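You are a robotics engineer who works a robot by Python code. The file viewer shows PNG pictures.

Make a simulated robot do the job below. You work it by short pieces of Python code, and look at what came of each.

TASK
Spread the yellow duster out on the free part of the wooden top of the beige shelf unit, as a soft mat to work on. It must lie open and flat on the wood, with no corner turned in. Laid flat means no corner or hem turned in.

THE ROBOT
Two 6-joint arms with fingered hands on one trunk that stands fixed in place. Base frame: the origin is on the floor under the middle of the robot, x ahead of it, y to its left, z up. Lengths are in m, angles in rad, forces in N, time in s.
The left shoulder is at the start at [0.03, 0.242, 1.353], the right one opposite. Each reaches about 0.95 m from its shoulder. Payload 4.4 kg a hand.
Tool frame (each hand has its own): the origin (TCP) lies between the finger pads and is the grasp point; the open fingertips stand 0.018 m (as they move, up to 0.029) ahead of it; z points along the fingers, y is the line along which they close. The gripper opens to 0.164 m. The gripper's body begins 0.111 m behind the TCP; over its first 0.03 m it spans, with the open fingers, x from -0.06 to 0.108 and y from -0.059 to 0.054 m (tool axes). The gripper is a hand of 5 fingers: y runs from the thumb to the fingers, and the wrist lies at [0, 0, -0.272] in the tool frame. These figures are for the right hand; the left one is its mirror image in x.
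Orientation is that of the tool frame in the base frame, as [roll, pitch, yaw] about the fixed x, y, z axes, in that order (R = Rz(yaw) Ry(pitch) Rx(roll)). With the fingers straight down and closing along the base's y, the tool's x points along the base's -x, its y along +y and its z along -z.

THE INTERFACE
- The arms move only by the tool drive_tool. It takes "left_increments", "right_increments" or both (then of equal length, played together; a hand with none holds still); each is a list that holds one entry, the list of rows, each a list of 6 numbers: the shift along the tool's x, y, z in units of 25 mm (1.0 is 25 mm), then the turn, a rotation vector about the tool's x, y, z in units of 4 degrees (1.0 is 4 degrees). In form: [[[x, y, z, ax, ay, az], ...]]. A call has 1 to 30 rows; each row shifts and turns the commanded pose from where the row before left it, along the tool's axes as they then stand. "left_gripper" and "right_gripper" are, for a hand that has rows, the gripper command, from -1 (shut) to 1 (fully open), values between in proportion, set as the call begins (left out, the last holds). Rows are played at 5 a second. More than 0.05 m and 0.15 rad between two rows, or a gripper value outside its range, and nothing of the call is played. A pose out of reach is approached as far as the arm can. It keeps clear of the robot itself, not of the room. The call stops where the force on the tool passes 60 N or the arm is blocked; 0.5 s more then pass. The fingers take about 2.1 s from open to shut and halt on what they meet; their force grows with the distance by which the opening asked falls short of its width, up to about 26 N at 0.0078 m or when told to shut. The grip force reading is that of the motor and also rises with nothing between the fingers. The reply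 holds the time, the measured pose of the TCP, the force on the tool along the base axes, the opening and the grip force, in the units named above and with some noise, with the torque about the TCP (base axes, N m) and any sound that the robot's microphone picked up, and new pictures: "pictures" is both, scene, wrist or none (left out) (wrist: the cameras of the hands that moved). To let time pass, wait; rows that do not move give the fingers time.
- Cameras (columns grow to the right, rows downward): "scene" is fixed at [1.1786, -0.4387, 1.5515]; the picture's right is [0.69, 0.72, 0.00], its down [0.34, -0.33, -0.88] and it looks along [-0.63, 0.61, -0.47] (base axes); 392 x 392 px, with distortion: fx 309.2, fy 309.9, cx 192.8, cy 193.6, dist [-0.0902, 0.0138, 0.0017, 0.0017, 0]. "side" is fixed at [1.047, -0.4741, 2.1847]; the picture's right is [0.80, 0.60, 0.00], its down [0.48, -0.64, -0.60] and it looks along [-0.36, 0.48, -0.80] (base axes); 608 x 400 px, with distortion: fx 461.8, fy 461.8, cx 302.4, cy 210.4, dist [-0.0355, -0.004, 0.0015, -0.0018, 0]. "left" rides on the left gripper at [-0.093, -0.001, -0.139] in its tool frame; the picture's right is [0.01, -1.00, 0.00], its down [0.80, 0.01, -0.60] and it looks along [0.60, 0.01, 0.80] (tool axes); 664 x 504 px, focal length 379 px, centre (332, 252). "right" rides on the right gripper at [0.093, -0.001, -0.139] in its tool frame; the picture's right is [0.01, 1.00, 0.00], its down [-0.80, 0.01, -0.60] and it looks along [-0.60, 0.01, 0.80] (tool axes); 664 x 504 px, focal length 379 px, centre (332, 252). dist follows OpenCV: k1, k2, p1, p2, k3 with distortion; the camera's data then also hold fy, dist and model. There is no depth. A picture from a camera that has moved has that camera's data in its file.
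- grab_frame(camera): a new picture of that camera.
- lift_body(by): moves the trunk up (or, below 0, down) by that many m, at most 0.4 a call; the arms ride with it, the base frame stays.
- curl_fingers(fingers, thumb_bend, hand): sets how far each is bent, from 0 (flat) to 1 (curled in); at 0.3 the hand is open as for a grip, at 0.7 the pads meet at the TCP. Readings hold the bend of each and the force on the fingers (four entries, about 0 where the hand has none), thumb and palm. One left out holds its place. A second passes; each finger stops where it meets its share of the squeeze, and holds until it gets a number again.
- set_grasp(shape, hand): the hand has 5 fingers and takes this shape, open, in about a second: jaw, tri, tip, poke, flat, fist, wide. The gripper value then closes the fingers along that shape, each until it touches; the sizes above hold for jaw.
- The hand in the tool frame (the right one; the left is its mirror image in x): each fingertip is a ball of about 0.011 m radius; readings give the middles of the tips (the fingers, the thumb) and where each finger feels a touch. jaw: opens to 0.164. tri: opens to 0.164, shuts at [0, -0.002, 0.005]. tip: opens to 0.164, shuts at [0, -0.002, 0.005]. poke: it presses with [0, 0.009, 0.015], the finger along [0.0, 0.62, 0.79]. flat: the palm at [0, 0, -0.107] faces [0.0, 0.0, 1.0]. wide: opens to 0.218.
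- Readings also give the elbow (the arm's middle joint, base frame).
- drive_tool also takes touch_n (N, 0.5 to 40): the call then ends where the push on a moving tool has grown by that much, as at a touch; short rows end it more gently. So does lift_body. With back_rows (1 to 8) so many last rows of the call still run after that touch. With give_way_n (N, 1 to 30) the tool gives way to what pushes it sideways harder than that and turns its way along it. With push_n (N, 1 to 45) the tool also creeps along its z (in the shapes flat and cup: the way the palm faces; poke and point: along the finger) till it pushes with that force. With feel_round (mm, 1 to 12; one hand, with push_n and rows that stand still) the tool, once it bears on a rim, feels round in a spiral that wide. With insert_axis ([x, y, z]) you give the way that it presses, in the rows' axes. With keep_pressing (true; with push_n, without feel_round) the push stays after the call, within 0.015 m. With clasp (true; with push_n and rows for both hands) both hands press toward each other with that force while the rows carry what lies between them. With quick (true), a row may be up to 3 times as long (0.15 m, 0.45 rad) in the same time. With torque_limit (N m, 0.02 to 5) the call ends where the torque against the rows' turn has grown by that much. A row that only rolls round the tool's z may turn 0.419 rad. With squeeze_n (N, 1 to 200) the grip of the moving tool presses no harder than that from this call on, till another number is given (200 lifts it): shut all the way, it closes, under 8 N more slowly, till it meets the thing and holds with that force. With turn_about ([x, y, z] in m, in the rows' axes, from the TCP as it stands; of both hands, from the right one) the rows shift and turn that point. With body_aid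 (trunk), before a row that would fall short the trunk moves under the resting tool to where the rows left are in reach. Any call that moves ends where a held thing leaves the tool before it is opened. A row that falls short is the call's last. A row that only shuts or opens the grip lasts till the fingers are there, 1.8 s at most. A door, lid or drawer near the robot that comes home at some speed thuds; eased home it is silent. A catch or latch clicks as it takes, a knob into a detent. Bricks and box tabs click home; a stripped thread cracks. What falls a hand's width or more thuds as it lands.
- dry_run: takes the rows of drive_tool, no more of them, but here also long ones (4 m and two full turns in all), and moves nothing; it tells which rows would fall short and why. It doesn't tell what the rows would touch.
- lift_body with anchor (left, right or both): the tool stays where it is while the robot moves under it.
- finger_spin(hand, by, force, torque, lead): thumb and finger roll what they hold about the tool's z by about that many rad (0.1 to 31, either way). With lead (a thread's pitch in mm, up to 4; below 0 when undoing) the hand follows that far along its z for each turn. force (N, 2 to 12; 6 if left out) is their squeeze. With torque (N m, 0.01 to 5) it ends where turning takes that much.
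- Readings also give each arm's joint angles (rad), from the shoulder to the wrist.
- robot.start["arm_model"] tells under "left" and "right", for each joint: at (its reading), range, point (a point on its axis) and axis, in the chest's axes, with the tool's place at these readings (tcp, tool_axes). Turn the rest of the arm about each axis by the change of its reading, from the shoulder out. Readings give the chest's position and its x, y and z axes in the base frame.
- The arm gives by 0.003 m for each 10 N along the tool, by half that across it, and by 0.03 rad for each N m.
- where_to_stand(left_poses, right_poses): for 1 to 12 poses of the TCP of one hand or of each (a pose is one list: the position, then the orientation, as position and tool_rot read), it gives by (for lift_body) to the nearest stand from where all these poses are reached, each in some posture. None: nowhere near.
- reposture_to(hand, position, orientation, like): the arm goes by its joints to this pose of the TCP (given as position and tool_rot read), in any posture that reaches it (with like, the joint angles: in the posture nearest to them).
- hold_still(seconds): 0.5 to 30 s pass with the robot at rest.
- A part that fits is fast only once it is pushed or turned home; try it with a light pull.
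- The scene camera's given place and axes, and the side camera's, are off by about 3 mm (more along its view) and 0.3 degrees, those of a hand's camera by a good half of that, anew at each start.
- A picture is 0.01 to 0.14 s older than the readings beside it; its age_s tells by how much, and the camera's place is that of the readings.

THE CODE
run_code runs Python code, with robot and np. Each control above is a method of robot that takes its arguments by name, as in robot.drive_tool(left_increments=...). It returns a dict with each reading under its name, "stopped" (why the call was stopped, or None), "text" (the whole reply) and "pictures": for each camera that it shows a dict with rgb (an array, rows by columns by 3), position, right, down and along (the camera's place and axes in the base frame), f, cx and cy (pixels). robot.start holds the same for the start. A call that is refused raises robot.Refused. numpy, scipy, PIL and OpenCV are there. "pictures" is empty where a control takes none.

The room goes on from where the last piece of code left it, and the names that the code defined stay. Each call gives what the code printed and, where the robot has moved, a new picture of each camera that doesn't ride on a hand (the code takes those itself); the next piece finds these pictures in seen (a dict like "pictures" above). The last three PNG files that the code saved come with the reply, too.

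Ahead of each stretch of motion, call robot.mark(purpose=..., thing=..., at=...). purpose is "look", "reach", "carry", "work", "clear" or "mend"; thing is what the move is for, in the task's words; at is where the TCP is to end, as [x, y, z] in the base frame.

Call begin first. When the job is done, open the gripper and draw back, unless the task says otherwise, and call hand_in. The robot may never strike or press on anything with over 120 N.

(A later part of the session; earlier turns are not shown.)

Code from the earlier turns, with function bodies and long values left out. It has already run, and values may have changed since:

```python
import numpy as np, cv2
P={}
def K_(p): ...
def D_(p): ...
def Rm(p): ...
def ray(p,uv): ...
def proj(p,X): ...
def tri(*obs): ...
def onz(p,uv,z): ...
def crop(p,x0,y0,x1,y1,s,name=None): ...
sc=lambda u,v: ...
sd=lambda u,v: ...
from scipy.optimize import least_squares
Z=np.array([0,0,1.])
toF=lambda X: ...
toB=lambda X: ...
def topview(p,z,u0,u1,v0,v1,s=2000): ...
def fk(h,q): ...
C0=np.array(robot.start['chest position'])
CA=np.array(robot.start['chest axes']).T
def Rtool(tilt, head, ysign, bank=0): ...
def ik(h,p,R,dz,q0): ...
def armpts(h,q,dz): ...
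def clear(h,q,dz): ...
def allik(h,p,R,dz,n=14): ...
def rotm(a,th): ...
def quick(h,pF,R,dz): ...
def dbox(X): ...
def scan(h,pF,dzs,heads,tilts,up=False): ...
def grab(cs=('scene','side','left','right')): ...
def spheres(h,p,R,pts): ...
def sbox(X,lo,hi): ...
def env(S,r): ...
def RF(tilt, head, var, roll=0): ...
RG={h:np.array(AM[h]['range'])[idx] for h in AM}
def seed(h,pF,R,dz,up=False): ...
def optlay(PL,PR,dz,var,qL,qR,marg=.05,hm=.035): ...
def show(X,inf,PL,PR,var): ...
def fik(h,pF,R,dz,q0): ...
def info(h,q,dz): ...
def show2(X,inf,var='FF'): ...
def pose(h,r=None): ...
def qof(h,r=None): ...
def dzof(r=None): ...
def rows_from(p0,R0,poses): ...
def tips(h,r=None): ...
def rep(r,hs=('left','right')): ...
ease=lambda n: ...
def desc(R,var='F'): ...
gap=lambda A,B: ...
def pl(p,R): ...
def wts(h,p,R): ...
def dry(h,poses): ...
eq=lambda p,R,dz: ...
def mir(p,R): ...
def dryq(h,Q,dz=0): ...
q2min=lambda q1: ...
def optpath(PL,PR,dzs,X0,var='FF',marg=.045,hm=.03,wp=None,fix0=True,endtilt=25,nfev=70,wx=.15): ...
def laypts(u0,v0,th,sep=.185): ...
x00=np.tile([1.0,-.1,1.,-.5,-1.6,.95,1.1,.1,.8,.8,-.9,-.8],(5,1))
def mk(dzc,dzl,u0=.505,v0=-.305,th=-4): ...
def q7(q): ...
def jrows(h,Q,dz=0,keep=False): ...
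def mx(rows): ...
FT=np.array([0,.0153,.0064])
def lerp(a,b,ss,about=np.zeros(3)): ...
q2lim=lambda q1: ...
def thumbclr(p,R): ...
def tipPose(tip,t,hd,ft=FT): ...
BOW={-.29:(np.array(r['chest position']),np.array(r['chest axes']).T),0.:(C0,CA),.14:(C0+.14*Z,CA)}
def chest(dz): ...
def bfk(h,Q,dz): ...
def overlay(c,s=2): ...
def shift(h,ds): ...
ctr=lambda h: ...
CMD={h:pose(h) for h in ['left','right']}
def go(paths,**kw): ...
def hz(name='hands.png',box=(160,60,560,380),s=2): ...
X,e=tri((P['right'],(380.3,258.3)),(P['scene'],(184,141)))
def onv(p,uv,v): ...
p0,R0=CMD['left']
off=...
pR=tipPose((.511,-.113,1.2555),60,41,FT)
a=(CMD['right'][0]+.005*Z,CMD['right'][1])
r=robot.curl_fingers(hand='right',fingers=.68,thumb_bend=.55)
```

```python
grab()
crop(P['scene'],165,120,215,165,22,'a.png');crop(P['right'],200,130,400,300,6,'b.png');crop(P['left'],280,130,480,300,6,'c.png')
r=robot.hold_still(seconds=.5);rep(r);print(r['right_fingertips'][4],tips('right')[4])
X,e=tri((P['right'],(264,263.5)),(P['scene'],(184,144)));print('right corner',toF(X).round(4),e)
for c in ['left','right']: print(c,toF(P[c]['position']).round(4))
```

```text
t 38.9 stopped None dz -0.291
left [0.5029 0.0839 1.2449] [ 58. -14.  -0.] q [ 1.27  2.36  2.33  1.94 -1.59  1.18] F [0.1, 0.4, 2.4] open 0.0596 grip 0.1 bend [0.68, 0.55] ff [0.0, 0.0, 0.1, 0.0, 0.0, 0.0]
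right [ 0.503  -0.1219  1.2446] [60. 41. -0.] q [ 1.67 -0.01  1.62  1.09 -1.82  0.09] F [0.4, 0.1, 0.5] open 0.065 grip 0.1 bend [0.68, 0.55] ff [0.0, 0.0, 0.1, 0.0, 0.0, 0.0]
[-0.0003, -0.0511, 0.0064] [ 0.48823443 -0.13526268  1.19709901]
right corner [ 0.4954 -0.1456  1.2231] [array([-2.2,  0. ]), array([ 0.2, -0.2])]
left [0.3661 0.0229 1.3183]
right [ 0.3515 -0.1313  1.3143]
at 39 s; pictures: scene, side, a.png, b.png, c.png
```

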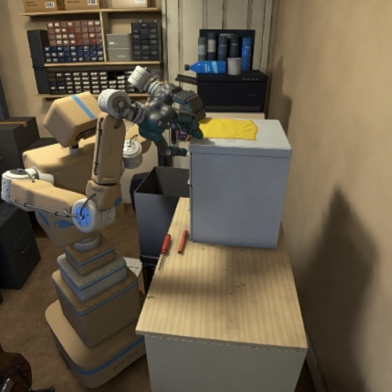

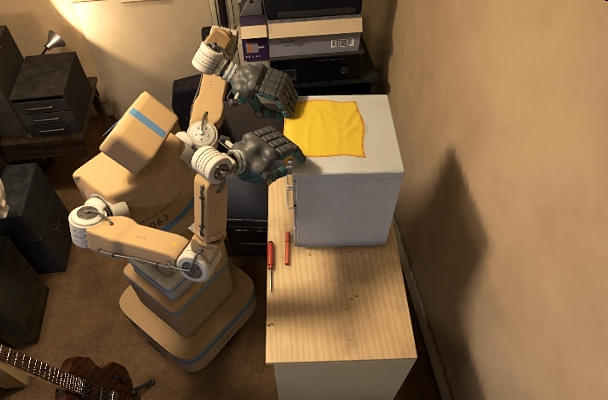

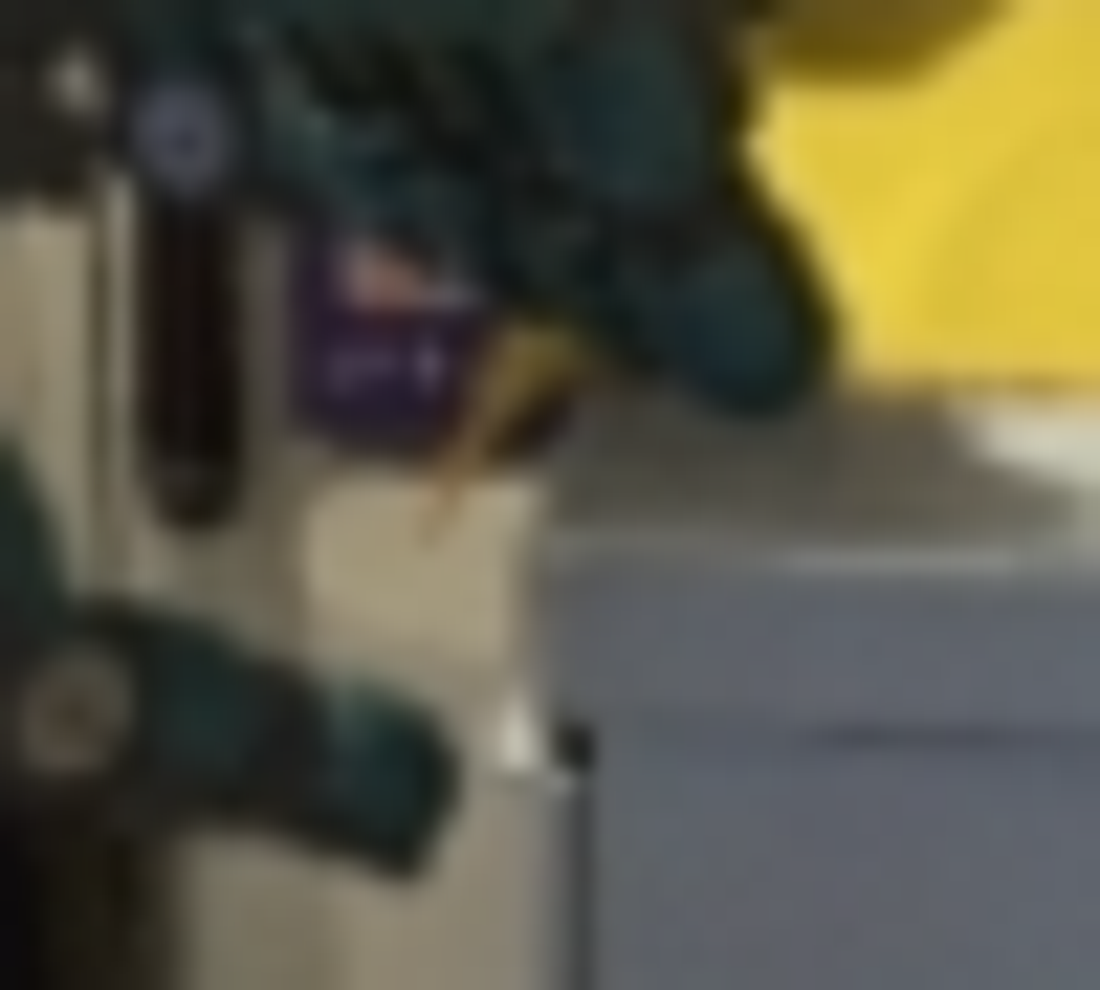

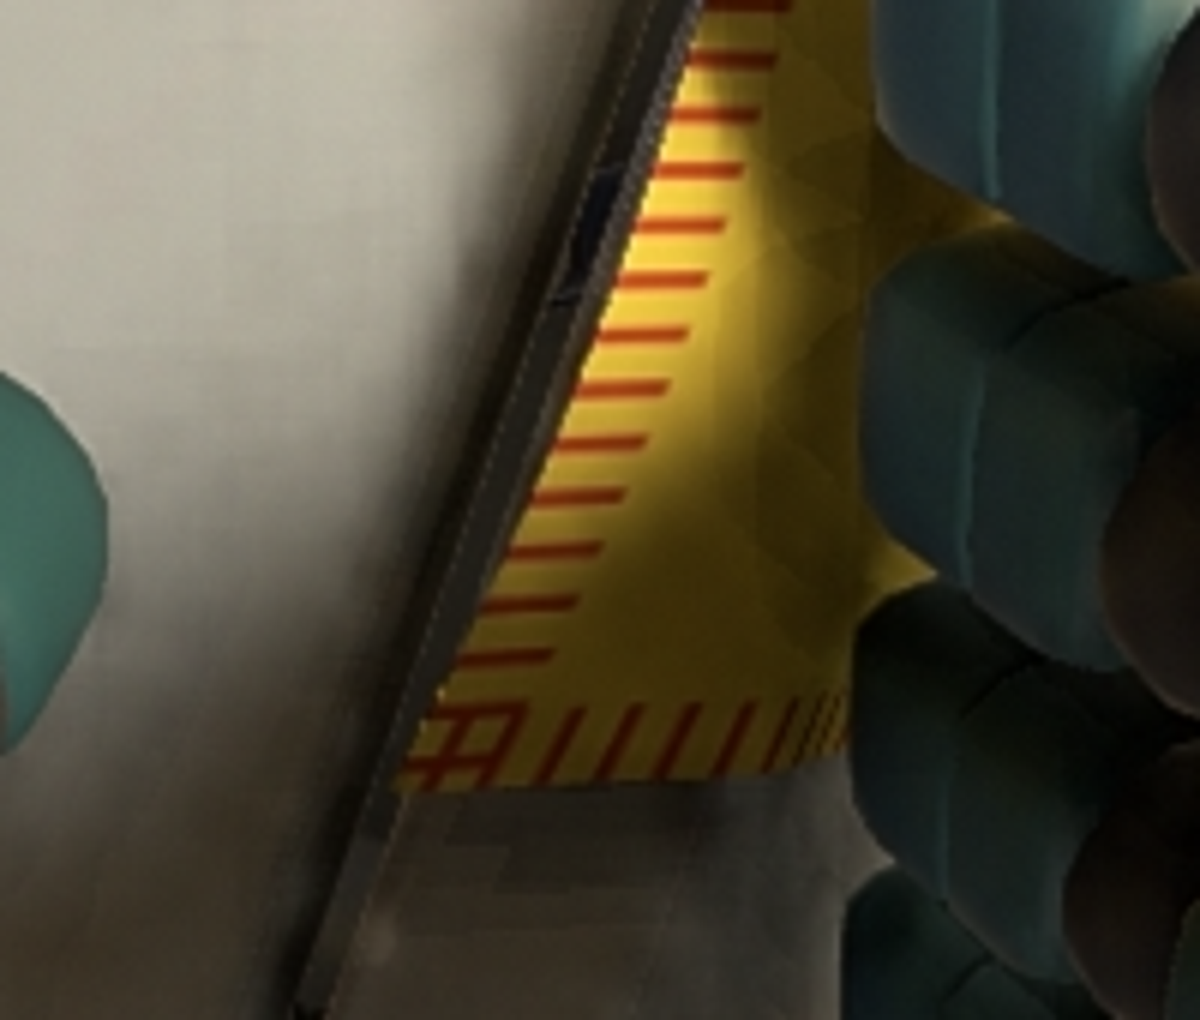

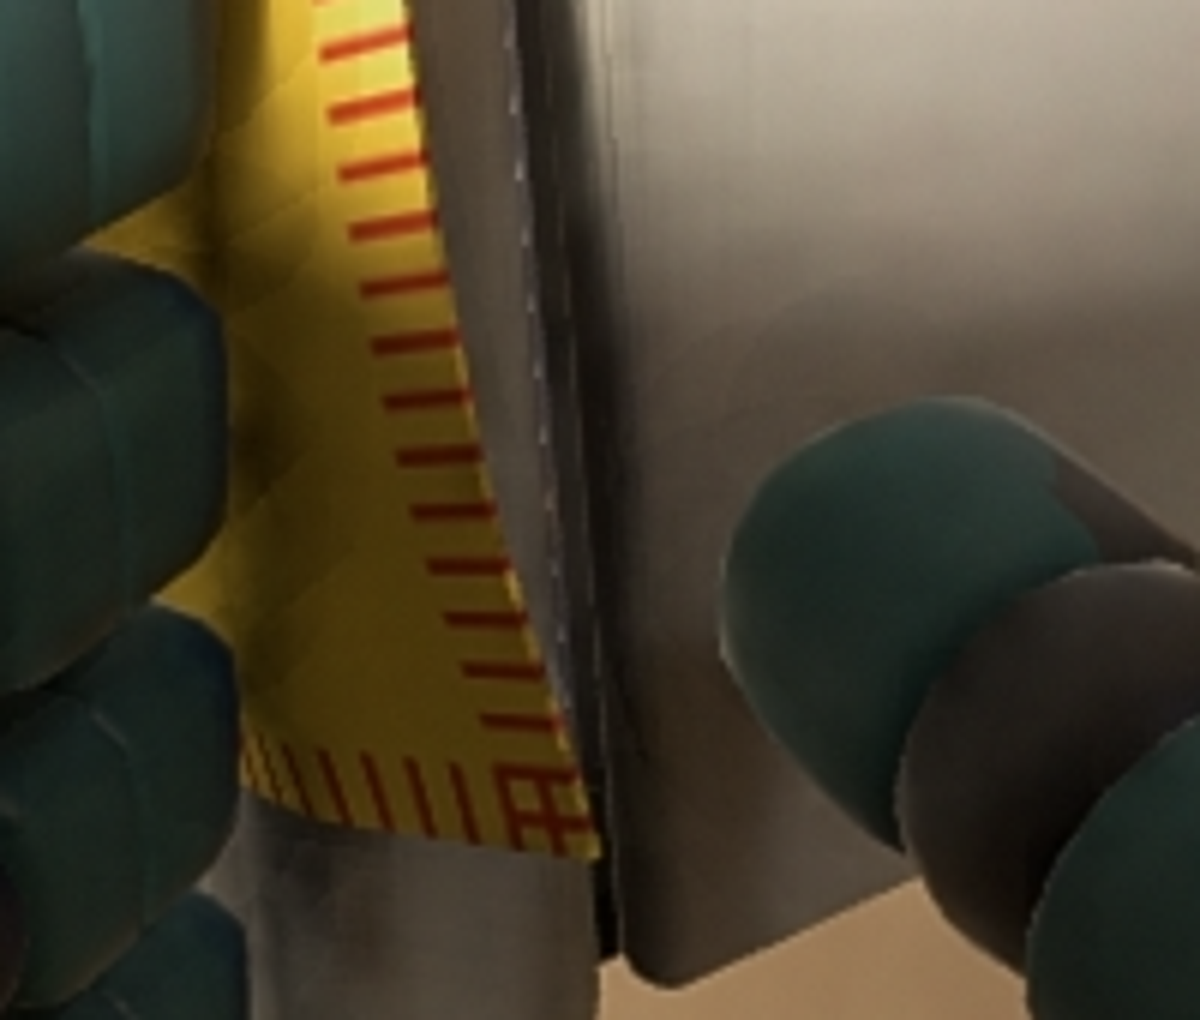

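```python
robot.mark(purpose="reach",thing="yellow duster",at=toB(CMD['left'][0]).round(3).tolist())
r=robot.curl_fingers(hand='left',thumb_bend=.8);rep(r)
p0,R0=CMD['right']
robot.mark(purpose="work",thing="yellow duster",at=toB(p0).round(3).tolist())
r=go({'right':[(p0+np.array(d),R0) for d in [(0,0,-.001),(.001,0,-.001),(.003,0,-.001),(.0055,0,-.001)]]})
r=robot.curl_fingers(hand='right',thumb_bend=.625);rep(r)
for h in ['left','right']: print(r[h+'_fingertips']);print(tips(h).round(4))
grab();hz(box=(160,0,560,380))
crop(P['scene'],165,120,215,165,22,'a.png')
```

```text
t 40.2 stopped None dz -0.292
left [0.5006 0.085  1.2452] [ 58. -14.  -0.] q [ 1.27  2.36  2.33  1.94 -1.59  1.18] F [-5.1, -4.0, 0.1] open 0.033 grip 3.1 bend [0.67, 0.78] ff [0.0, 0.0, 0.0, 0.0, 6.5, 0.1]
right [ 0.5021 -0.122   1.2459] [60. 41. -0.] q [ 1.67 -0.01  1.62  1.09 -1.82  0.09] F [-0.3, 0.1, 0.2] open 0.0595 grip 0.2 bend [0.68, 0.55] ff [0.1, 0.0, 0.0, 0.0, 0.0, 0.0]
t 41.5 stopped None dz -0.290
left [0.503  0.0851 1.2449] [ 58. -14.  -0.] q [ 1.27  2.36  2.33  1.94 -1.59  1.18] F [-0.1, 0.0, 0.6] open 0.0329 grip 0.1 bend [0.66, 0.81] ff [0.1, 0.0, 0.0, 0.1, 0.0, 0.0]
right [ 0.5086 -0.1214  1.2455] [60. 41.  0.] q [ 1.67 -0.01  1.6   1.08 -1.81  0.08] F [-0.1, 0.3, -0.4] open 0.0597 grip 0.1 bend [0.68, 0.55] ff [0.1, 0.0, 0.0, 0.0, 0.1, 0.1]
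t 42.5 stopped None dz -0.290
left [0.5028 0.0851 1.245 ] [ 58. -14.  -0.] q [ 1.27  2.36  2.33  1.94 -1.59  1.18] F [0.8, 0.0, 0.3] open 0.0329 grip 0.1 bend [0.66, 0.82] ff [0.0, 0.0, 0.0, 0.0, 0.0, 0.1]
right [ 0.5083 -0.1215  1.2456] [60. 41.  0.] q [ 1.67 -0.01  1.6   1.08 -1.81  0.08] F [0.2, -0.3, -0.2] open 0.0489 grip 0.0 bend [0.68, 0.62] ff [0.0, 0.0, 0.1, 0.1, 0.0, 0.0]
[[-0.0432, 0.0189, 0.0086], [-0.0141, 0.0193, 0.0079], [0.014, 0.0185, 0.0083], [0.0434, 0.0184, 0.0079], [-0.0001, 0.0044, -0.0074]]
[[0.5096 0.0391 1.2565]
 [0.516  0.0675 1.2572]
 [0.5225 0.0949 1.2563]
 [0.5289 0.1235 1.2563]
 [0.499  0.086  1.2527]]
[[0.0433, 0.0161, 0.0063], [0.0147, 0.0155, 0.0074], [-0.0143, 0.0163, 0.0065], [-0.0423, 0.0163, 0.0067], [0.0, -0.0307, 0.0046]]
[[ 0.4901 -0.08    1.2564]
 [ 0.5093 -0.1011  1.2554]
 [ 0.5281 -0.1232  1.2565]
 [ 0.5466 -0.1442  1.2564]
 [ 0.4998 -0.1289  1.2167]]
at 43 s; pictures: scene, side, hands.png, a.png
```

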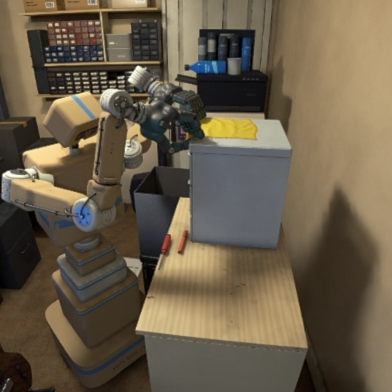

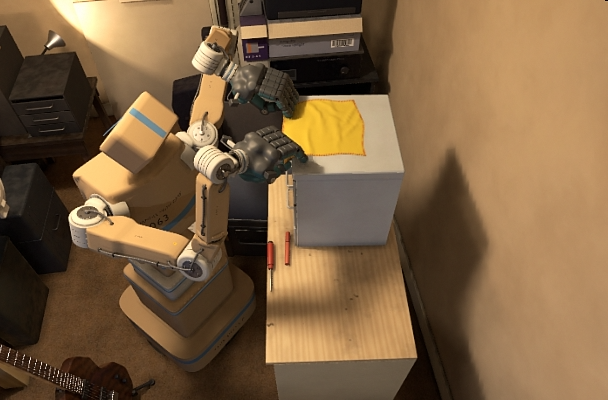

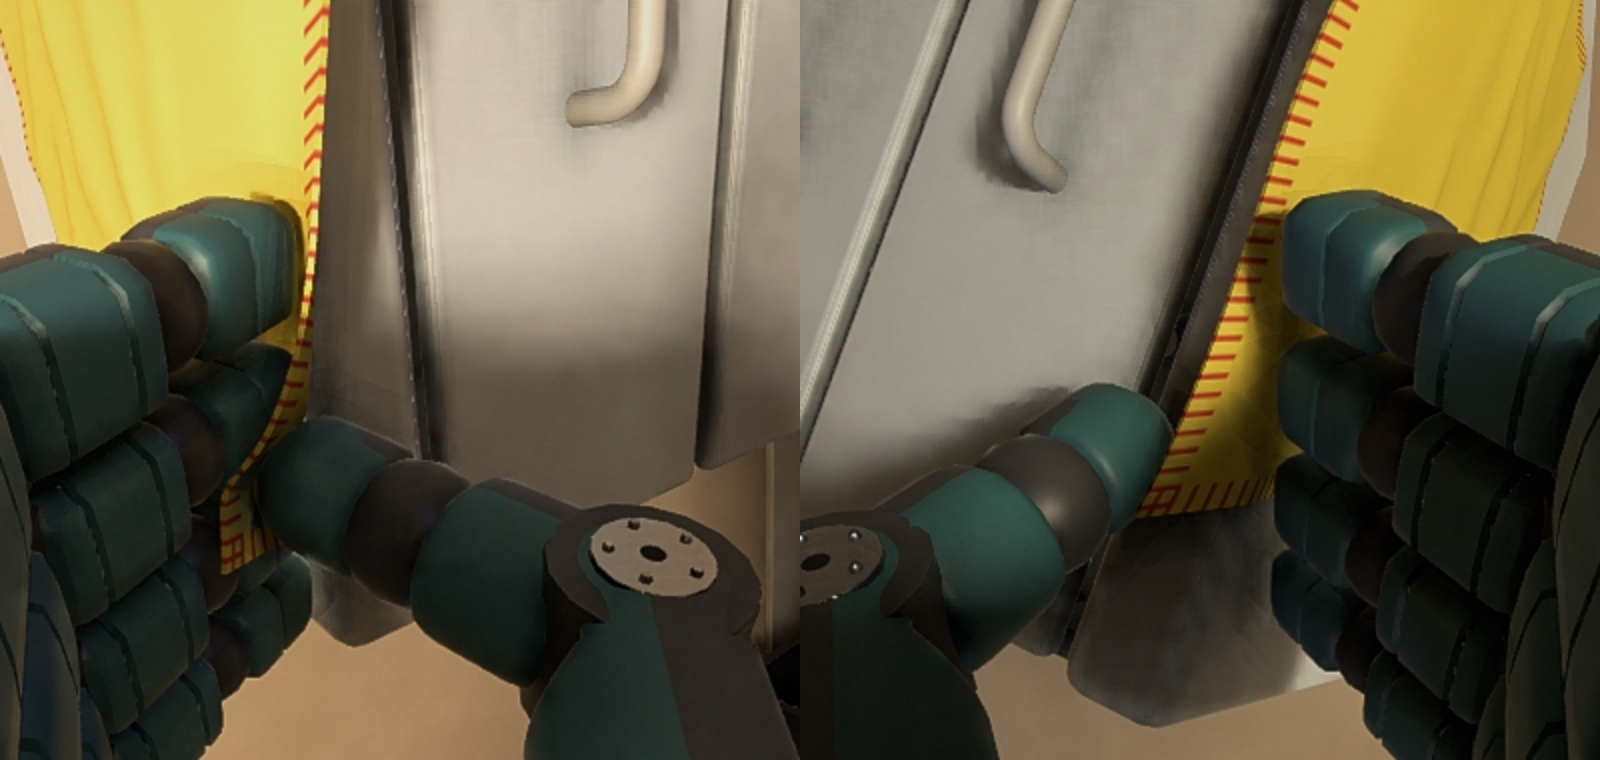

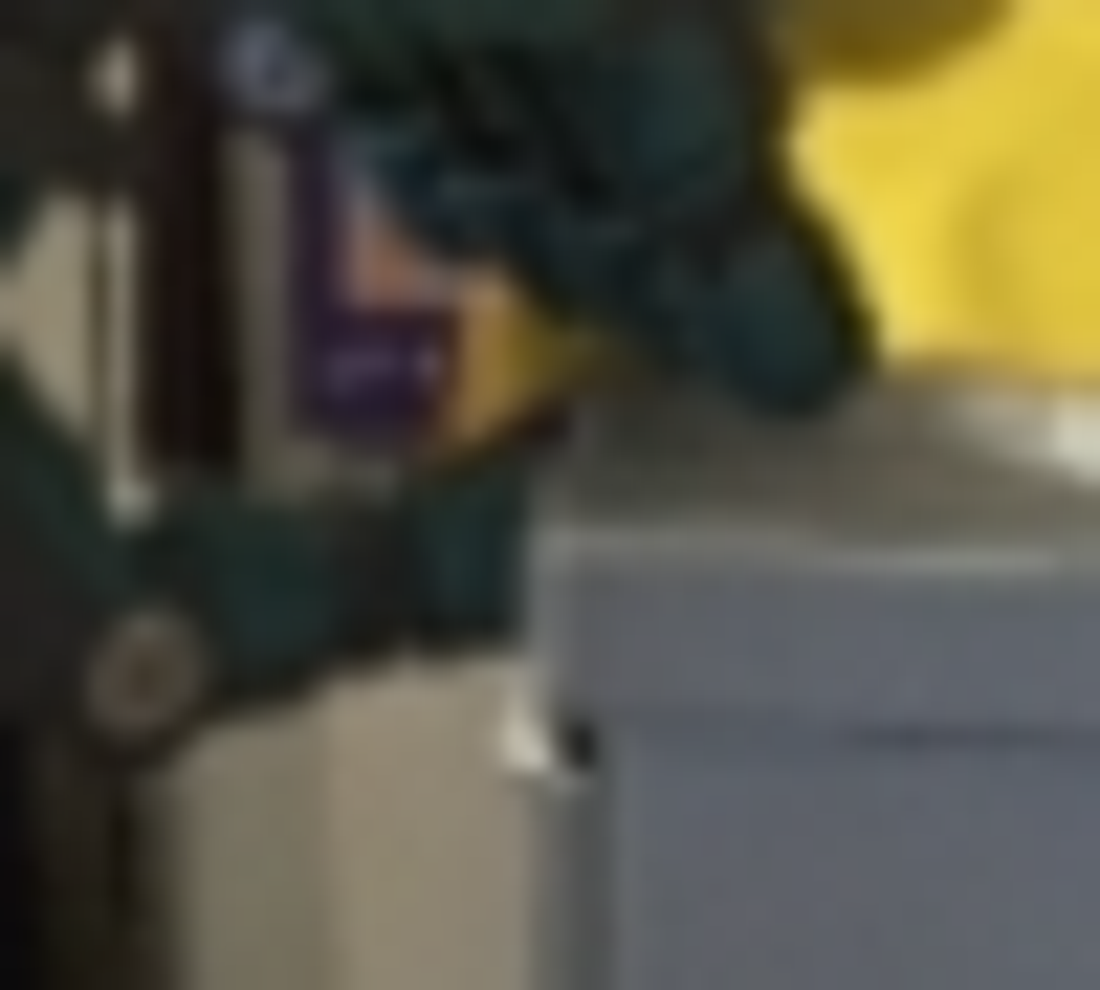

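```python
p0,R0=CMD['right']
robot.mark(purpose="reach",thing="yellow duster",at=toB(p0+[-.008,0,-.0015]).round(3).tolist())
r=go({'right':[(p0+np.array(d),R0) for d in [(0,0,-.0015),(-.002,0,-.0015),(-.006,0,-.0015),(-.008,0,-.0015)]]})
r=robot.curl_fingers(hand='right',thumb_bend=.8);rep(r)
for h in ['left','right']: print(r[h+'_fingertips']);print(tips(h).round(4))
grab();hz(box=(160,0,560,380))
crop(P['scene'],165,120,215,165,22,'a.png')
```

```text
t 43.9 stopped None dz -0.290
left [0.5029 0.0851 1.2449] [ 58. -14.  -0.] q [ 1.27  2.36  2.33  1.94 -1.59  1.18] F [-0.3, -0.6, 0.0] open 0.0329 grip 0.1 bend [0.66, 0.82] ff [0.1, 0.0, 0.0, 0.0, 0.0, 0.0]
right [ 0.5015 -0.1211  1.2454] [60. 41. -0.] q [ 1.66 -0.01  1.64  1.09 -1.82  0.09] F [0.5, 0.1, 3.4] open 0.0492 grip 0.1 bend [0.67, 0.62] ff [0.0, 0.1, 0.0, 0.1, 0.0, 0.0]
t 45.2 stopped None dz -0.290
left [0.5025 0.0846 1.2454] [ 58. -14.  -0.] q [ 1.27  2.36  2.33  1.94 -1.59  1.18] F [-0.5, 0.3, -0.1] open 0.0329 grip 0.1 bend [0.66, 0.82] ff [0.0, 0.1, 0.0, 0.1, 0.1, 0.0]
right [ 0.4985 -0.1205  1.2436] [60. 41.  0.] q [ 1.66 -0.01  1.64  1.09 -1.83  0.1 ] F [-4.8, -3.9, -0.4] open 0.0326 grip 3.4 bend [0.66, 0.78] ff [0.1, 0.1, 0.0, 0.0, 6.6, 0.0]
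[[-0.0432, 0.0189, 0.0086], [-0.0141, 0.0193, 0.0079], [0.014, 0.0185, 0.0083], [0.0434, 0.0184, 0.0079], [-0.0001, 0.0044, -0.0074]]
[[0.5093 0.0386 1.2569]
 [0.5157 0.0669 1.2576]
 [0.5222 0.0943 1.2567]
 [0.5287 0.123  1.2567]
 [0.4987 0.0854 1.2531]]
[[0.043, 0.0194, 0.0077], [0.014, 0.0191, 0.0079], [-0.0142, 0.0193, 0.0075], [-0.0431, 0.0193, 0.0076], [0.0005, 0.0023, -0.005]]
[[ 0.4825 -0.0773  1.2566]
 [ 0.5016 -0.0991  1.2562]
 [ 0.52   -0.1205  1.2565]
 [ 0.5391 -0.1422  1.2564]
 [ 0.4958 -0.1222  1.2481]]
at 45 s; pictures: scene, side, hands.png, a.png
```

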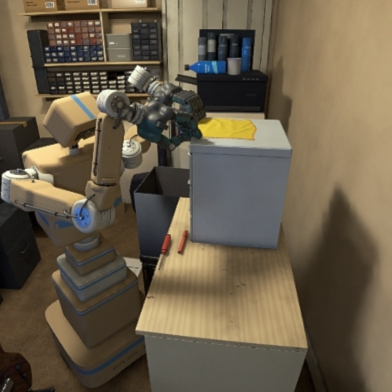

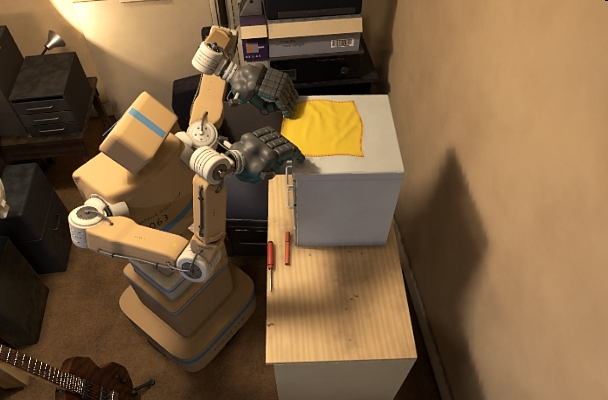

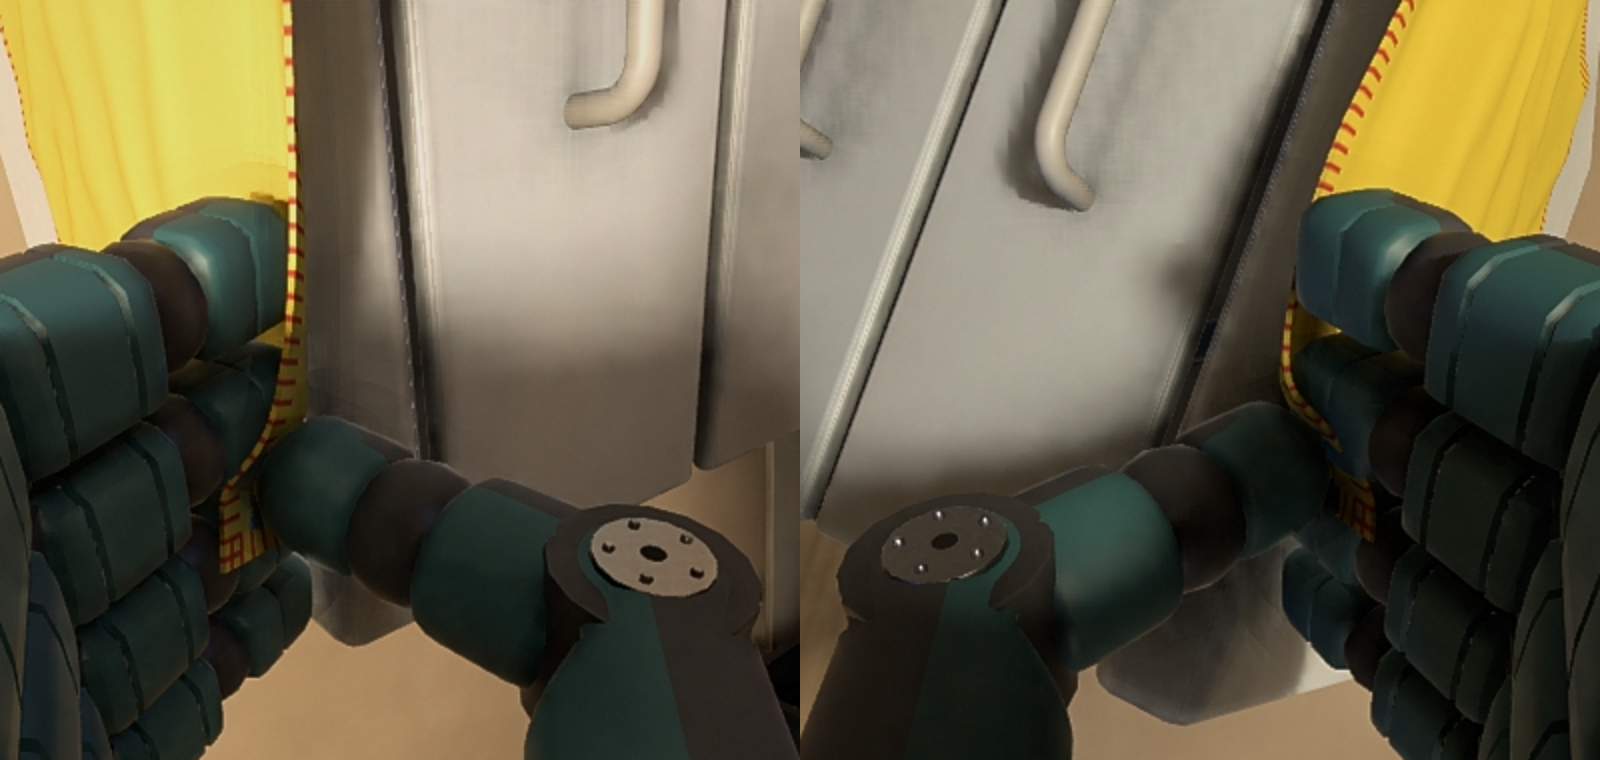

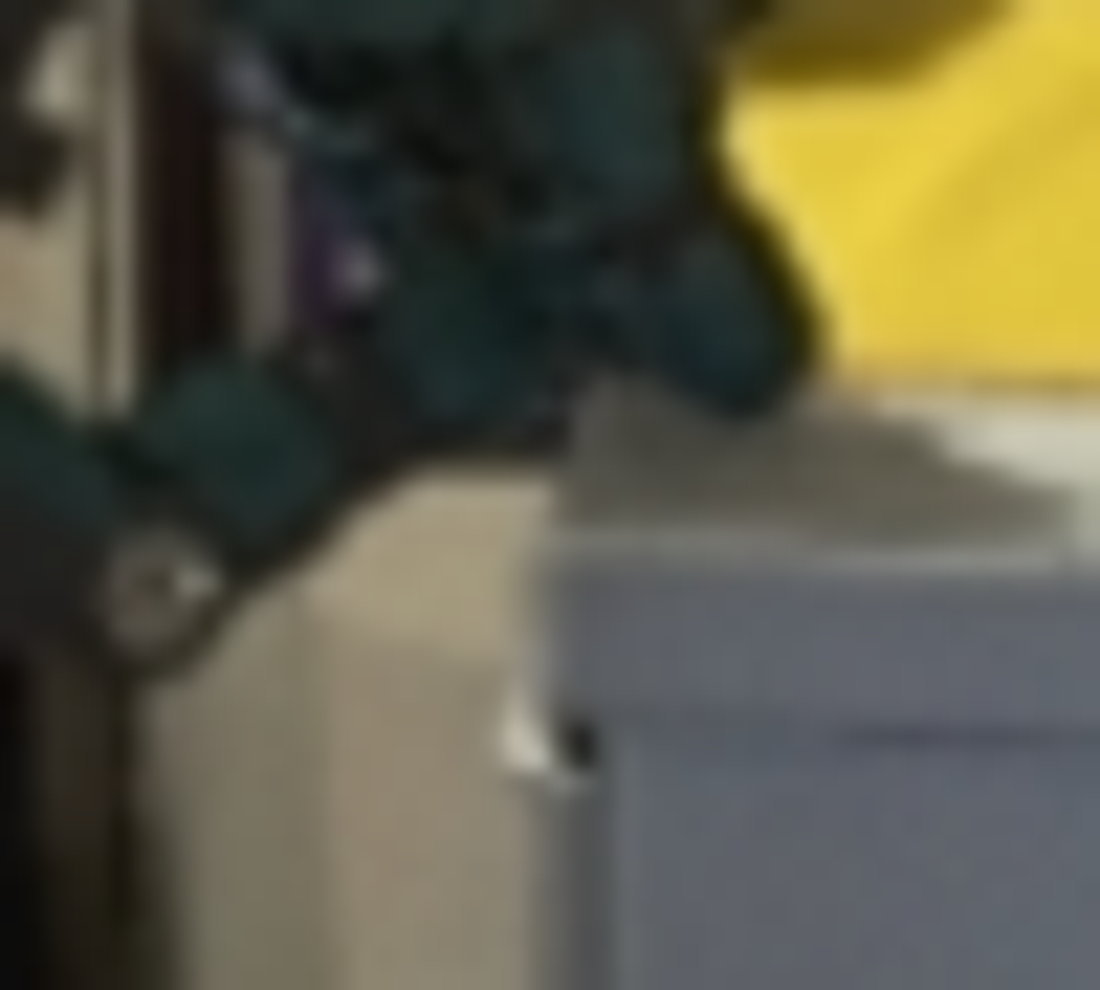

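```python
robot.mark(purpose="carry",thing="yellow duster",at=toB(pose('left')[0]+[0,0,.39]).round(3).tolist())
r=robot.lift_body(by=.07);rep(r);print(r['chest position'],r['chest axes'])
BOW[round(dzof(),3)]=(np.array(r['chest position']),np.array(r['chest axes']).T)
for h in ['left','right']: print(r[h+'_fingertips'])
grab();hz(box=(100,0,500,380))
crop(P['scene'],140,60,290,180,8,'a.png');crop(P['side'],250,50,400,190,7,'b.png')
```

```text
t 46.7 stopped None dz -0.219
left [0.504  0.0847 1.3139] [ 58. -13.   0.] q [ 1.16  2.39  2.32  1.92 -1.51  1.18] F [1.5, 0.1, -0.1] open 0.0329 grip 0.0 bend [0.66, 0.82] ff [0.0, 0.0, 0.0, 0.0, 0.0, 0.1]
right [ 0.5008 -0.1198  1.3121] [60. 41. -0.] q [ 1.62 -0.01  1.61  1.08 -1.81  0.06] F [-0.5, 0.6, -0.4] open 0.0326 grip 0.0 bend [0.66, 0.81] ff [0.1, 0.0, 0.0, 0.1, 0.0, 0.0]
[0.0225, 0.0035, 1.1315] [[0.9977, -0.0002, -0.0685], [-0.0001, 1.0, -0.0034], [0.0685, 0.0034, 0.9976]]
[[-0.0432, 0.0189, 0.0086], [-0.0141, 0.0193, 0.0079], [0.014, 0.0185, 0.0083], [0.0434, 0.0184, 0.0079], [-0.0001, 0.0044, -0.0074]]
[[0.043, 0.0194, 0.0077], [0.014, 0.0191, 0.0079], [-0.0142, 0.0193, 0.0075], [-0.0431, 0.0193, 0.0076], [0.0, 0.0039, -0.0073]]
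at 47 s; pictures: scene, side, hands.png, a.png, b.png
```

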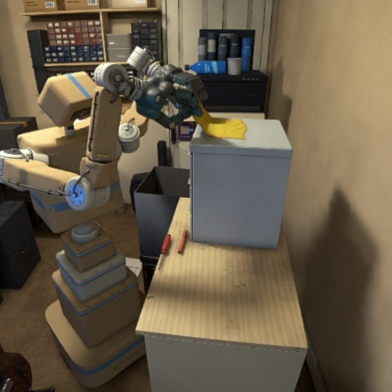

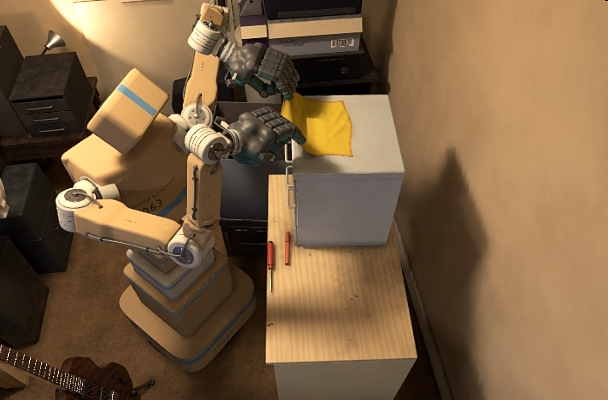

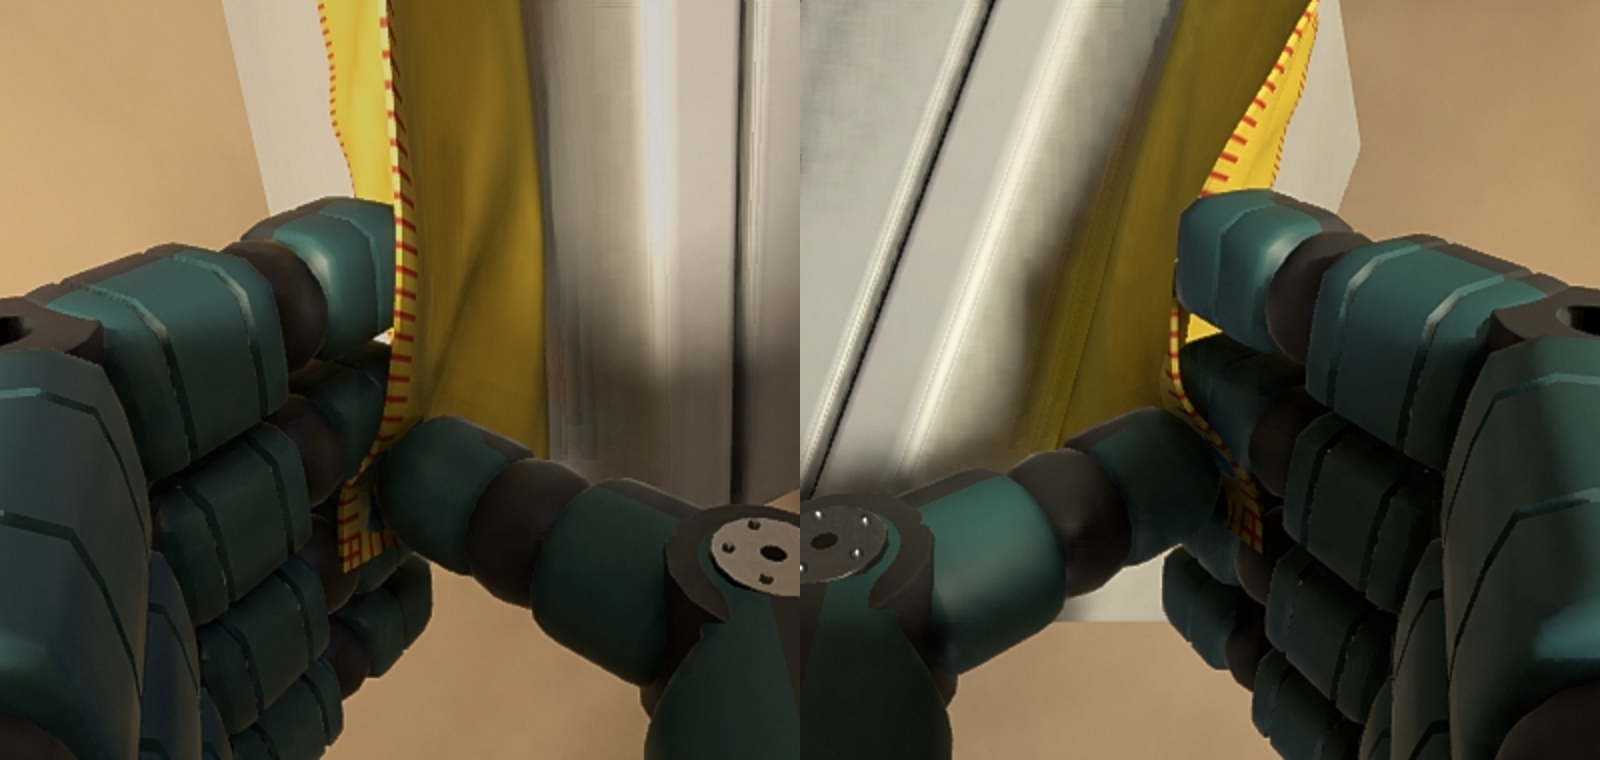

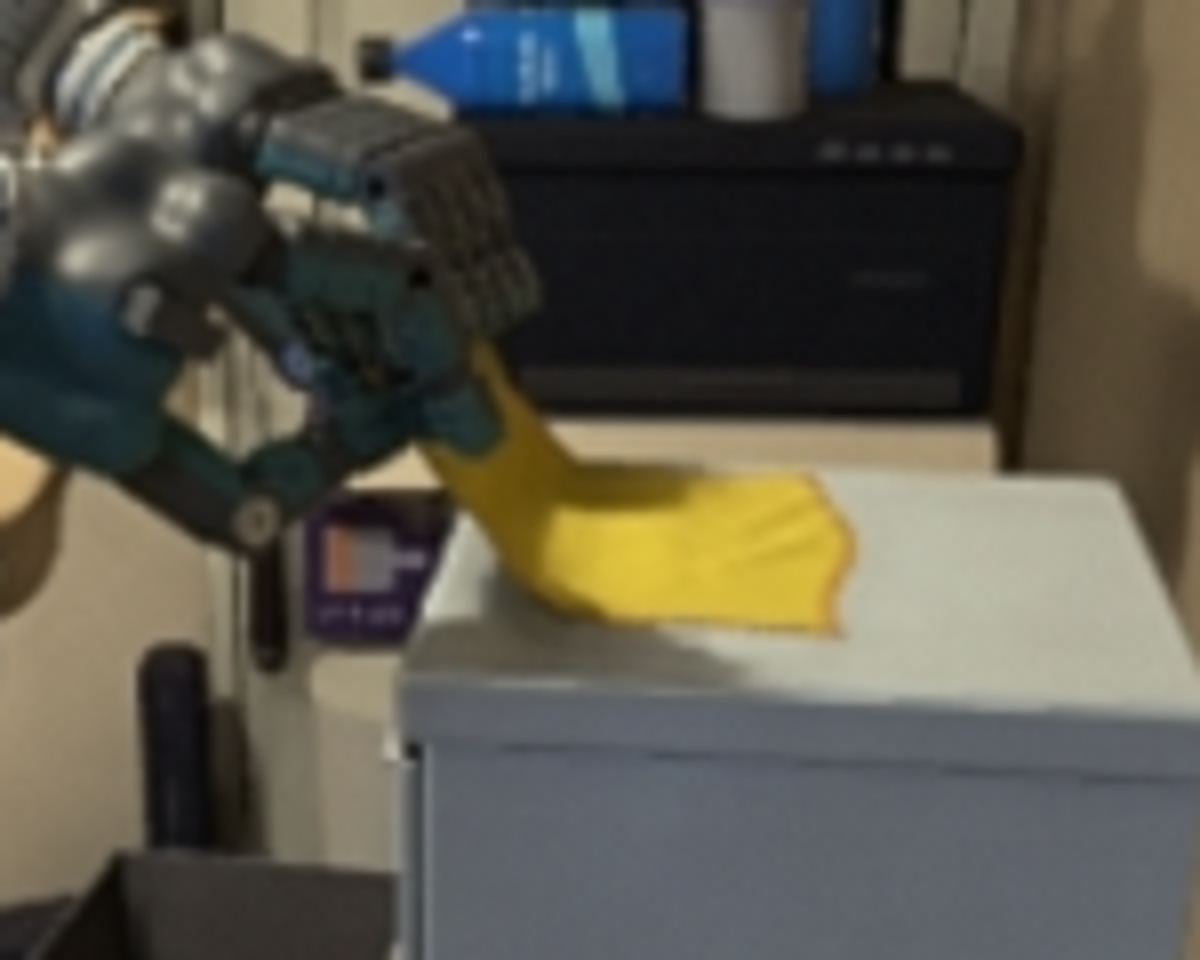

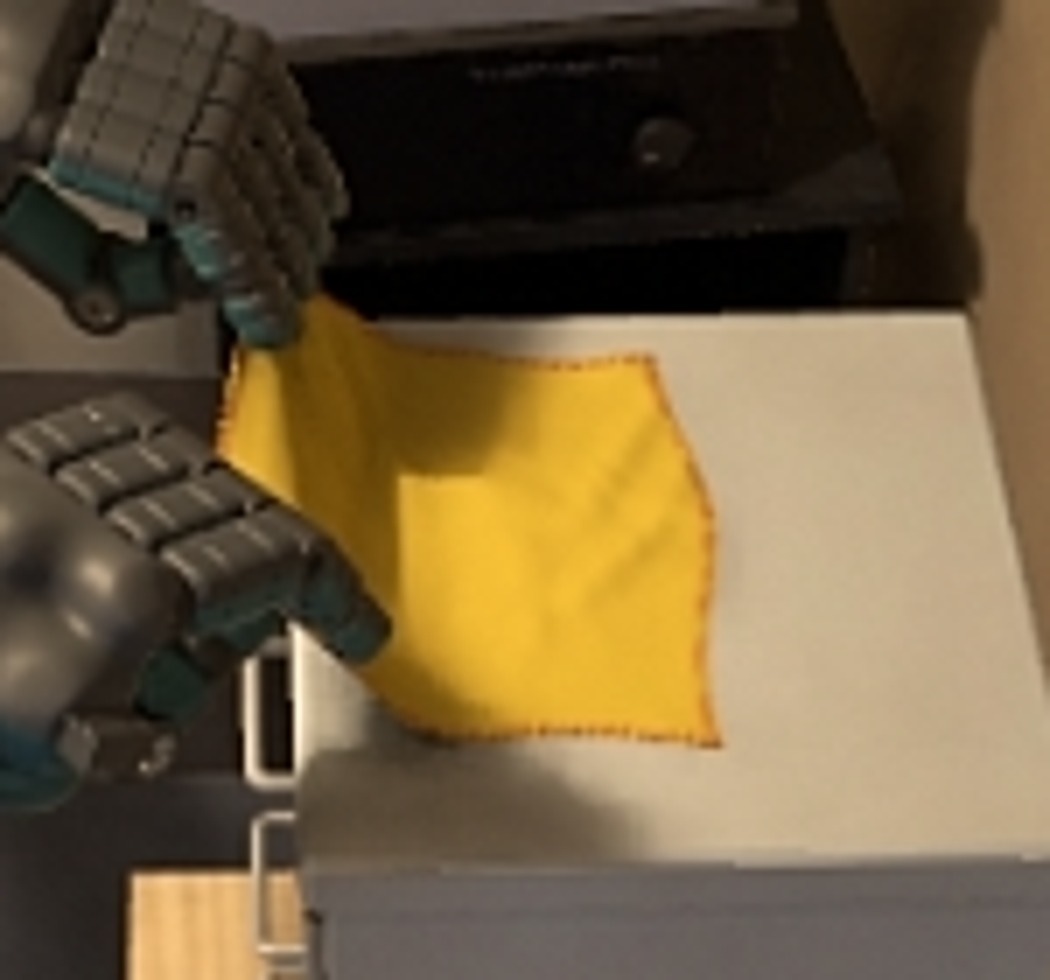

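```python
BOW[-.12]=(C0-.12*Z,CA)
PIN=np.array([0,.011,.001])
HS=np.array([[sx*.03,sy*.025,-.14,.04] for sx in(-1,1) for sy in(-1,1)]+[[.093,0,-.139,.022],[0,0,-.2,.04]]+
 [[x,.045,z,.016] for x in(-.043,.043) for z in(-.048,-.095)]+[[0,-.04,-.045,.018],[0,-.04,-.095,.018]])
def optpath(PL,PR,dzs,X0,marg=.045,hm=.03,wp=None,fix0=True,nfev=70,wx=.1,qm=.055,toe=(-8,15)):
    N=len(PL);dzs=np.array(dzs,float);wp=np.full(N,30.) if wp is None else np.array(wp,float)
    def parts(X):
        B=len(X);o=[];SS={};inf={};pp={}
        for h,Q,Pt,a in (('left',X[...,:6],PL,np.radians(toe[0])),('right',X[...,6:],PR,np.radians(toe[1]))):
            p,R,pts=bfk(h,Q.reshape(-1,6),np.tile(dzs,B));S,r=spheres(h,p,R,pts);SS[h]=S;e=env(S,r);pp[h]=(p+R@PIN).reshape(B,N,3)
            mg=np.full(len(r),marg);mg[6:12]=.02
            o.append(wp[:,None]*(pp[h]-Pt));o.append(8*np.maximum(0,mg-e).reshape(B,N,-1)[:,int(fix0):])
            lim=np.maximum(0,RG[h][:,0]+[.1,.08,.3,.1,.09,.1]-Q)+np.maximum(0,Q-RG[h][:,1]+.08);o.append(5*lim)
            o.append(15*np.maximum(0,q2lim(Q[...,0])+qm-Q[...,1]))
            Rr=R.reshape(B,N,3,3);o.append(wx*(Rr[...,0]-np.array([-np.sin(a),np.cos(a),0])))
            o.append(.25*Rr[:,-2:,2,0])
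            o.append(.4*np.diff(Rr,axis=1).reshape(B,N-1,9));o.append(.15*np.diff(Q,axis=1));o.append(.25*np.diff(Q,2,axis=1))
            o.append(.6*np.maximum(0,Rr[...,2,2]+.15))
            inf[h]=(p,R,e,pts)
        o.append(30*(pp['left']-pp['right']-(PL-PR)))
        o.append(3*np.diff(pp['left']-PL,axis=1))
        if fix0:o.append(30*(X[:,0]-X0[0]))
        D=np.linalg.norm(SS['left'][:,:,None]-SS['right'][:,None],axis=-1)-r[:,None]-r[None]
        o.append(8*np.maximum(0,hm-D.min(2)).reshape(B,N,-1));inf['hh']=D.min((1,2))
        return np.concatenate([a.reshape(B,-1) for a in o],1),inf
    f=lambda x:parts(x.reshape(1,N,12))[0][0]
    def jac(x):
        X=np.vstack([x,x+1e-6*np.eye(len(x))]);r=parts(X.reshape(-1,N,12))[0];return ((r[1:]-r[0])/1e-6).T
    s=least_squares(f,X0.ravel(),jac,max_nfev=nfev);return s.x.reshape(N,12),parts(s.x.reshape(1,N,12))[1],s.cost
arc=np.array([(0,.225),(.05,.19),(.11,.145),(.17,.085),(.218,.032)])
def laypts(u0,v0,th,sep=.202):
    c,s=np.cos(np.radians(th)),np.sin(np.radians(th));f=np.array([c,s,0]);l=np.array([-s,c,0])
    end=np.array([u0,v0,.857]);PL=np.array([end+f*(arc[-1,0]-a)+Z*b for a,b in arc]);return PL,PL-l*sep
res=[]
for dz in [.06,.02,-.02]:
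  for u0,v0,th in [(.51,-.31,0),(.525,-.31,0),(.51,-.295,-5),(.525,-.295,-5),(.53,-.28,-10)]:
    PL,PR=laypts(u0,v0,th);X,inf,c=optpath(PL,PR,[dz]*5,x00,fix0=False,nfev=40);res.append((c,dz,u0,v0,th,X,inf));print(dz,u0,v0,th,round(c,3))
res.sort(key=lambda a:a[0])
for a in res[:4]: print(a[:5]);show2(a[5],a[6])
```

```text
0.06 0.51 -0.31 0 0.044
0.06 0.525 -0.31 0 0.207
0.06 0.51 -0.295 -5 0.042
0.06 0.525 -0.295 -5 0.137
0.06 0.53 -0.28 -10 0.037
0.02 0.51 -0.31 0 0.097
0.02 0.525 -0.31 0 0.082
0.02 0.51 -0.295 -5 0.073
0.02 0.525 -0.295 -5 0.108
0.02 0.53 -0.28 -10 0.08
-0.02 0.51 -0.31 0 0.067
-0.02 0.525 -0.31 0 0.176
-0.02 0.51 -0.295 -5 0.129
-0.02 0.525 -0.295 -5 0.092
-0.02 0.53 -0.28 -10 0.082
(np.float64(0.03715726348879127), 0.06, 0.53, -0.28, -10)
[ 0.73 -0.32  1.08] [28. 21.  6.] 0.048 [ 1.32  0.05  0.33 -0.25 -1.45  1.21] | [ 58.  -6. -12.] 0.190 [ 1.15 -0.01  0.39  0.67 -0.54 -0.83] hh0.033
[ 0.69 -0.31  1.04] [27. 34. 17.] 0.039 [ 1.28 -0.01  0.33 -0.28 -1.54  1.29] | [54.  1. -9.] 0.158 [ 0.95  0.02  0.7   0.68 -0.77 -0.85] hh0.030
[ 0.63 -0.3   1.  ] [26. 49. 30.] 0.039 [ 1.23 -0.07  0.33 -0.28 -1.62  1.37] | [51.  5. -6.] 0.116 [ 0.77  0.05  0.92  0.68 -0.93 -0.87] hh0.028
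[ 0.57 -0.29  0.94] [23. 64. 43.] 0.048 [ 1.12 -0.12  0.38 -0.24 -1.65  1.42] | [46.  7. -4.] 0.062 [ 0.62  0.05  1.04  0.65 -1.01 -0.88] hh0.031
[ 0.52 -0.28  0.89] [21. 77. 56.] 0.031 [ 1.02 -0.16  0.42 -0.19 -1.64  1.45] | [42.  8. -3.] 0.014 [ 0.51  0.05  1.09  0.6  -1.04 -0.9 ] hh0.036
(np.float64(0.04164629663059048), 0.06, 0.51, -0.295, -5)
[ 0.72 -0.31  1.08] [18. 26. 62.] 0.058 [ 1.34  0.12  0.33 -0.05 -1.54  0.24] | [61. -3. -6.] 0.186 [ 1.16  0.01  0.33  0.9  -0.51 -0.96] hh0.028
[ 0.67 -0.3   1.05] [19. 46. 82.] 0.041 [ 1.3   0.04  0.33 -0.11 -1.62  0.31] | [57.  6. -2.] 0.155 [ 1.    0.06  0.56  0.92 -0.77 -0.98] hh0.029
[ 0.61 -0.3   1.  ] [23. 61. 98.] 0.037 [ 1.24 -0.05  0.33 -0.18 -1.69  0.36] | [53. 14.  3.] 0.115 [ 0.85  0.11  0.73  0.92 -0.95 -0.99] hh0.027
[ 0.55 -0.29  0.94] [ 21.  76. 113.] 0.043 [ 1.12 -0.11  0.41 -0.15 -1.71  0.4 ] | [48. 17.  5.] 0.060 [ 0.72  0.13  0.83  0.89 -1.04 -1.01] hh0.028
[ 0.5  -0.29  0.89] [ 19.  89. 125.] 0.043 [ 1.   -0.16  0.48 -0.13 -1.7   0.43] | [43. 19.  6.] 0.013 [ 0.62  0.13  0.89  0.83 -1.07 -1.02] hh0.029
(np.float64(0.04423970539212277), 0.06, 0.51, -0.31, 0)
[ 0.72 -0.31  1.08] [17. 25. 16.] 0.060 [ 1.34  0.12  0.33 -0.04 -1.54  1.03] | [ 65. -13.  -6.] 0.180 [ 1.14 -0.07  0.33  0.61 -0.29 -0.62] hh0.032
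[ 0.67 -0.31  1.05] [17. 43. 33.] 0.041 [ 1.3   0.05  0.33 -0.07 -1.6   1.11] | [61. -5. -2.] 0.150 [ 0.93 -0.01  0.66  0.69 -0.57 -0.72] hh0.030
[ 0.61 -0.31  1.  ] [18. 60. 49.] 0.034 [ 1.25 -0.04  0.33 -0.11 -1.65  1.2 ] | [57.  1.  0.] 0.110 [ 0.77  0.04  0.86  0.74 -0.76 -0.79] hh0.025
[ 0.55 -0.31  0.94] [16. 75. 63.] 0.041 [ 1.11 -0.11  0.45 -0.1  -1.68  1.25] | [51.  4.  2.] 0.056 [ 0.65  0.07  0.94  0.74 -0.86 -0.82] hh0.026
[ 0.5  -0.31  0.89] [13. 91. 79.] 0.030 [ 0.97 -0.16  0.55 -0.08 -1.65  1.26] | [45.  5.  3.] 0.011 [ 0.58  0.09  0.96  0.7  -0.93 -0.83] hh0.033
(np.float64(0.0666660138753986), -0.02, 0.51, -0.31, 0)
[ 0.72 -0.31  1.07] [ 50.  13. -17.] 0.036 [ 1.   -0.1   1.04 -0.74 -1.61  1.37] | [ 65.   0. -24.] 0.184 [ 1.21  0.04  0.4   0.98 -0.59 -1.31] hh0.027
[ 0.67 -0.31  1.04] [ 39.  13. -14.] 0.043 [ 0.96 -0.12  1.12 -0.61 -1.75  1.32] | [ 61.   7. -19.] 0.153 [ 1.05  0.09  0.66  0.91 -0.83 -1.19] hh0.040
[ 0.61 -0.31  1.  ] [ 25.  14. -12.] 0.045 [ 0.91 -0.14  1.19 -0.43 -1.87  1.31] | [ 55.  11. -15.] 0.113 [ 0.89  0.13  0.87  0.87 -1.02 -1.11] hh0.058
[ 0.55 -0.31  0.94] [12. 20. -5.] 0.043 [ 0.84 -0.15  1.19 -0.23 -1.92  1.35] | [ 49.  14. -11.] 0.059 [ 0.75  0.15  1.    0.82 -1.13 -1.08] hh0.072
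[ 0.5  -0.31  0.89] [ 4. 96. 72.] 0.034 [ 0.8  -0.15  1.11 -0.05 -1.92  1.4 ] | [ 44.  14. -10.] 0.013 [ 0.65  0.16  1.07  0.76 -1.19 -1.06] hh0.076
at 47 s; pictures: none, as the robot has not moved
```

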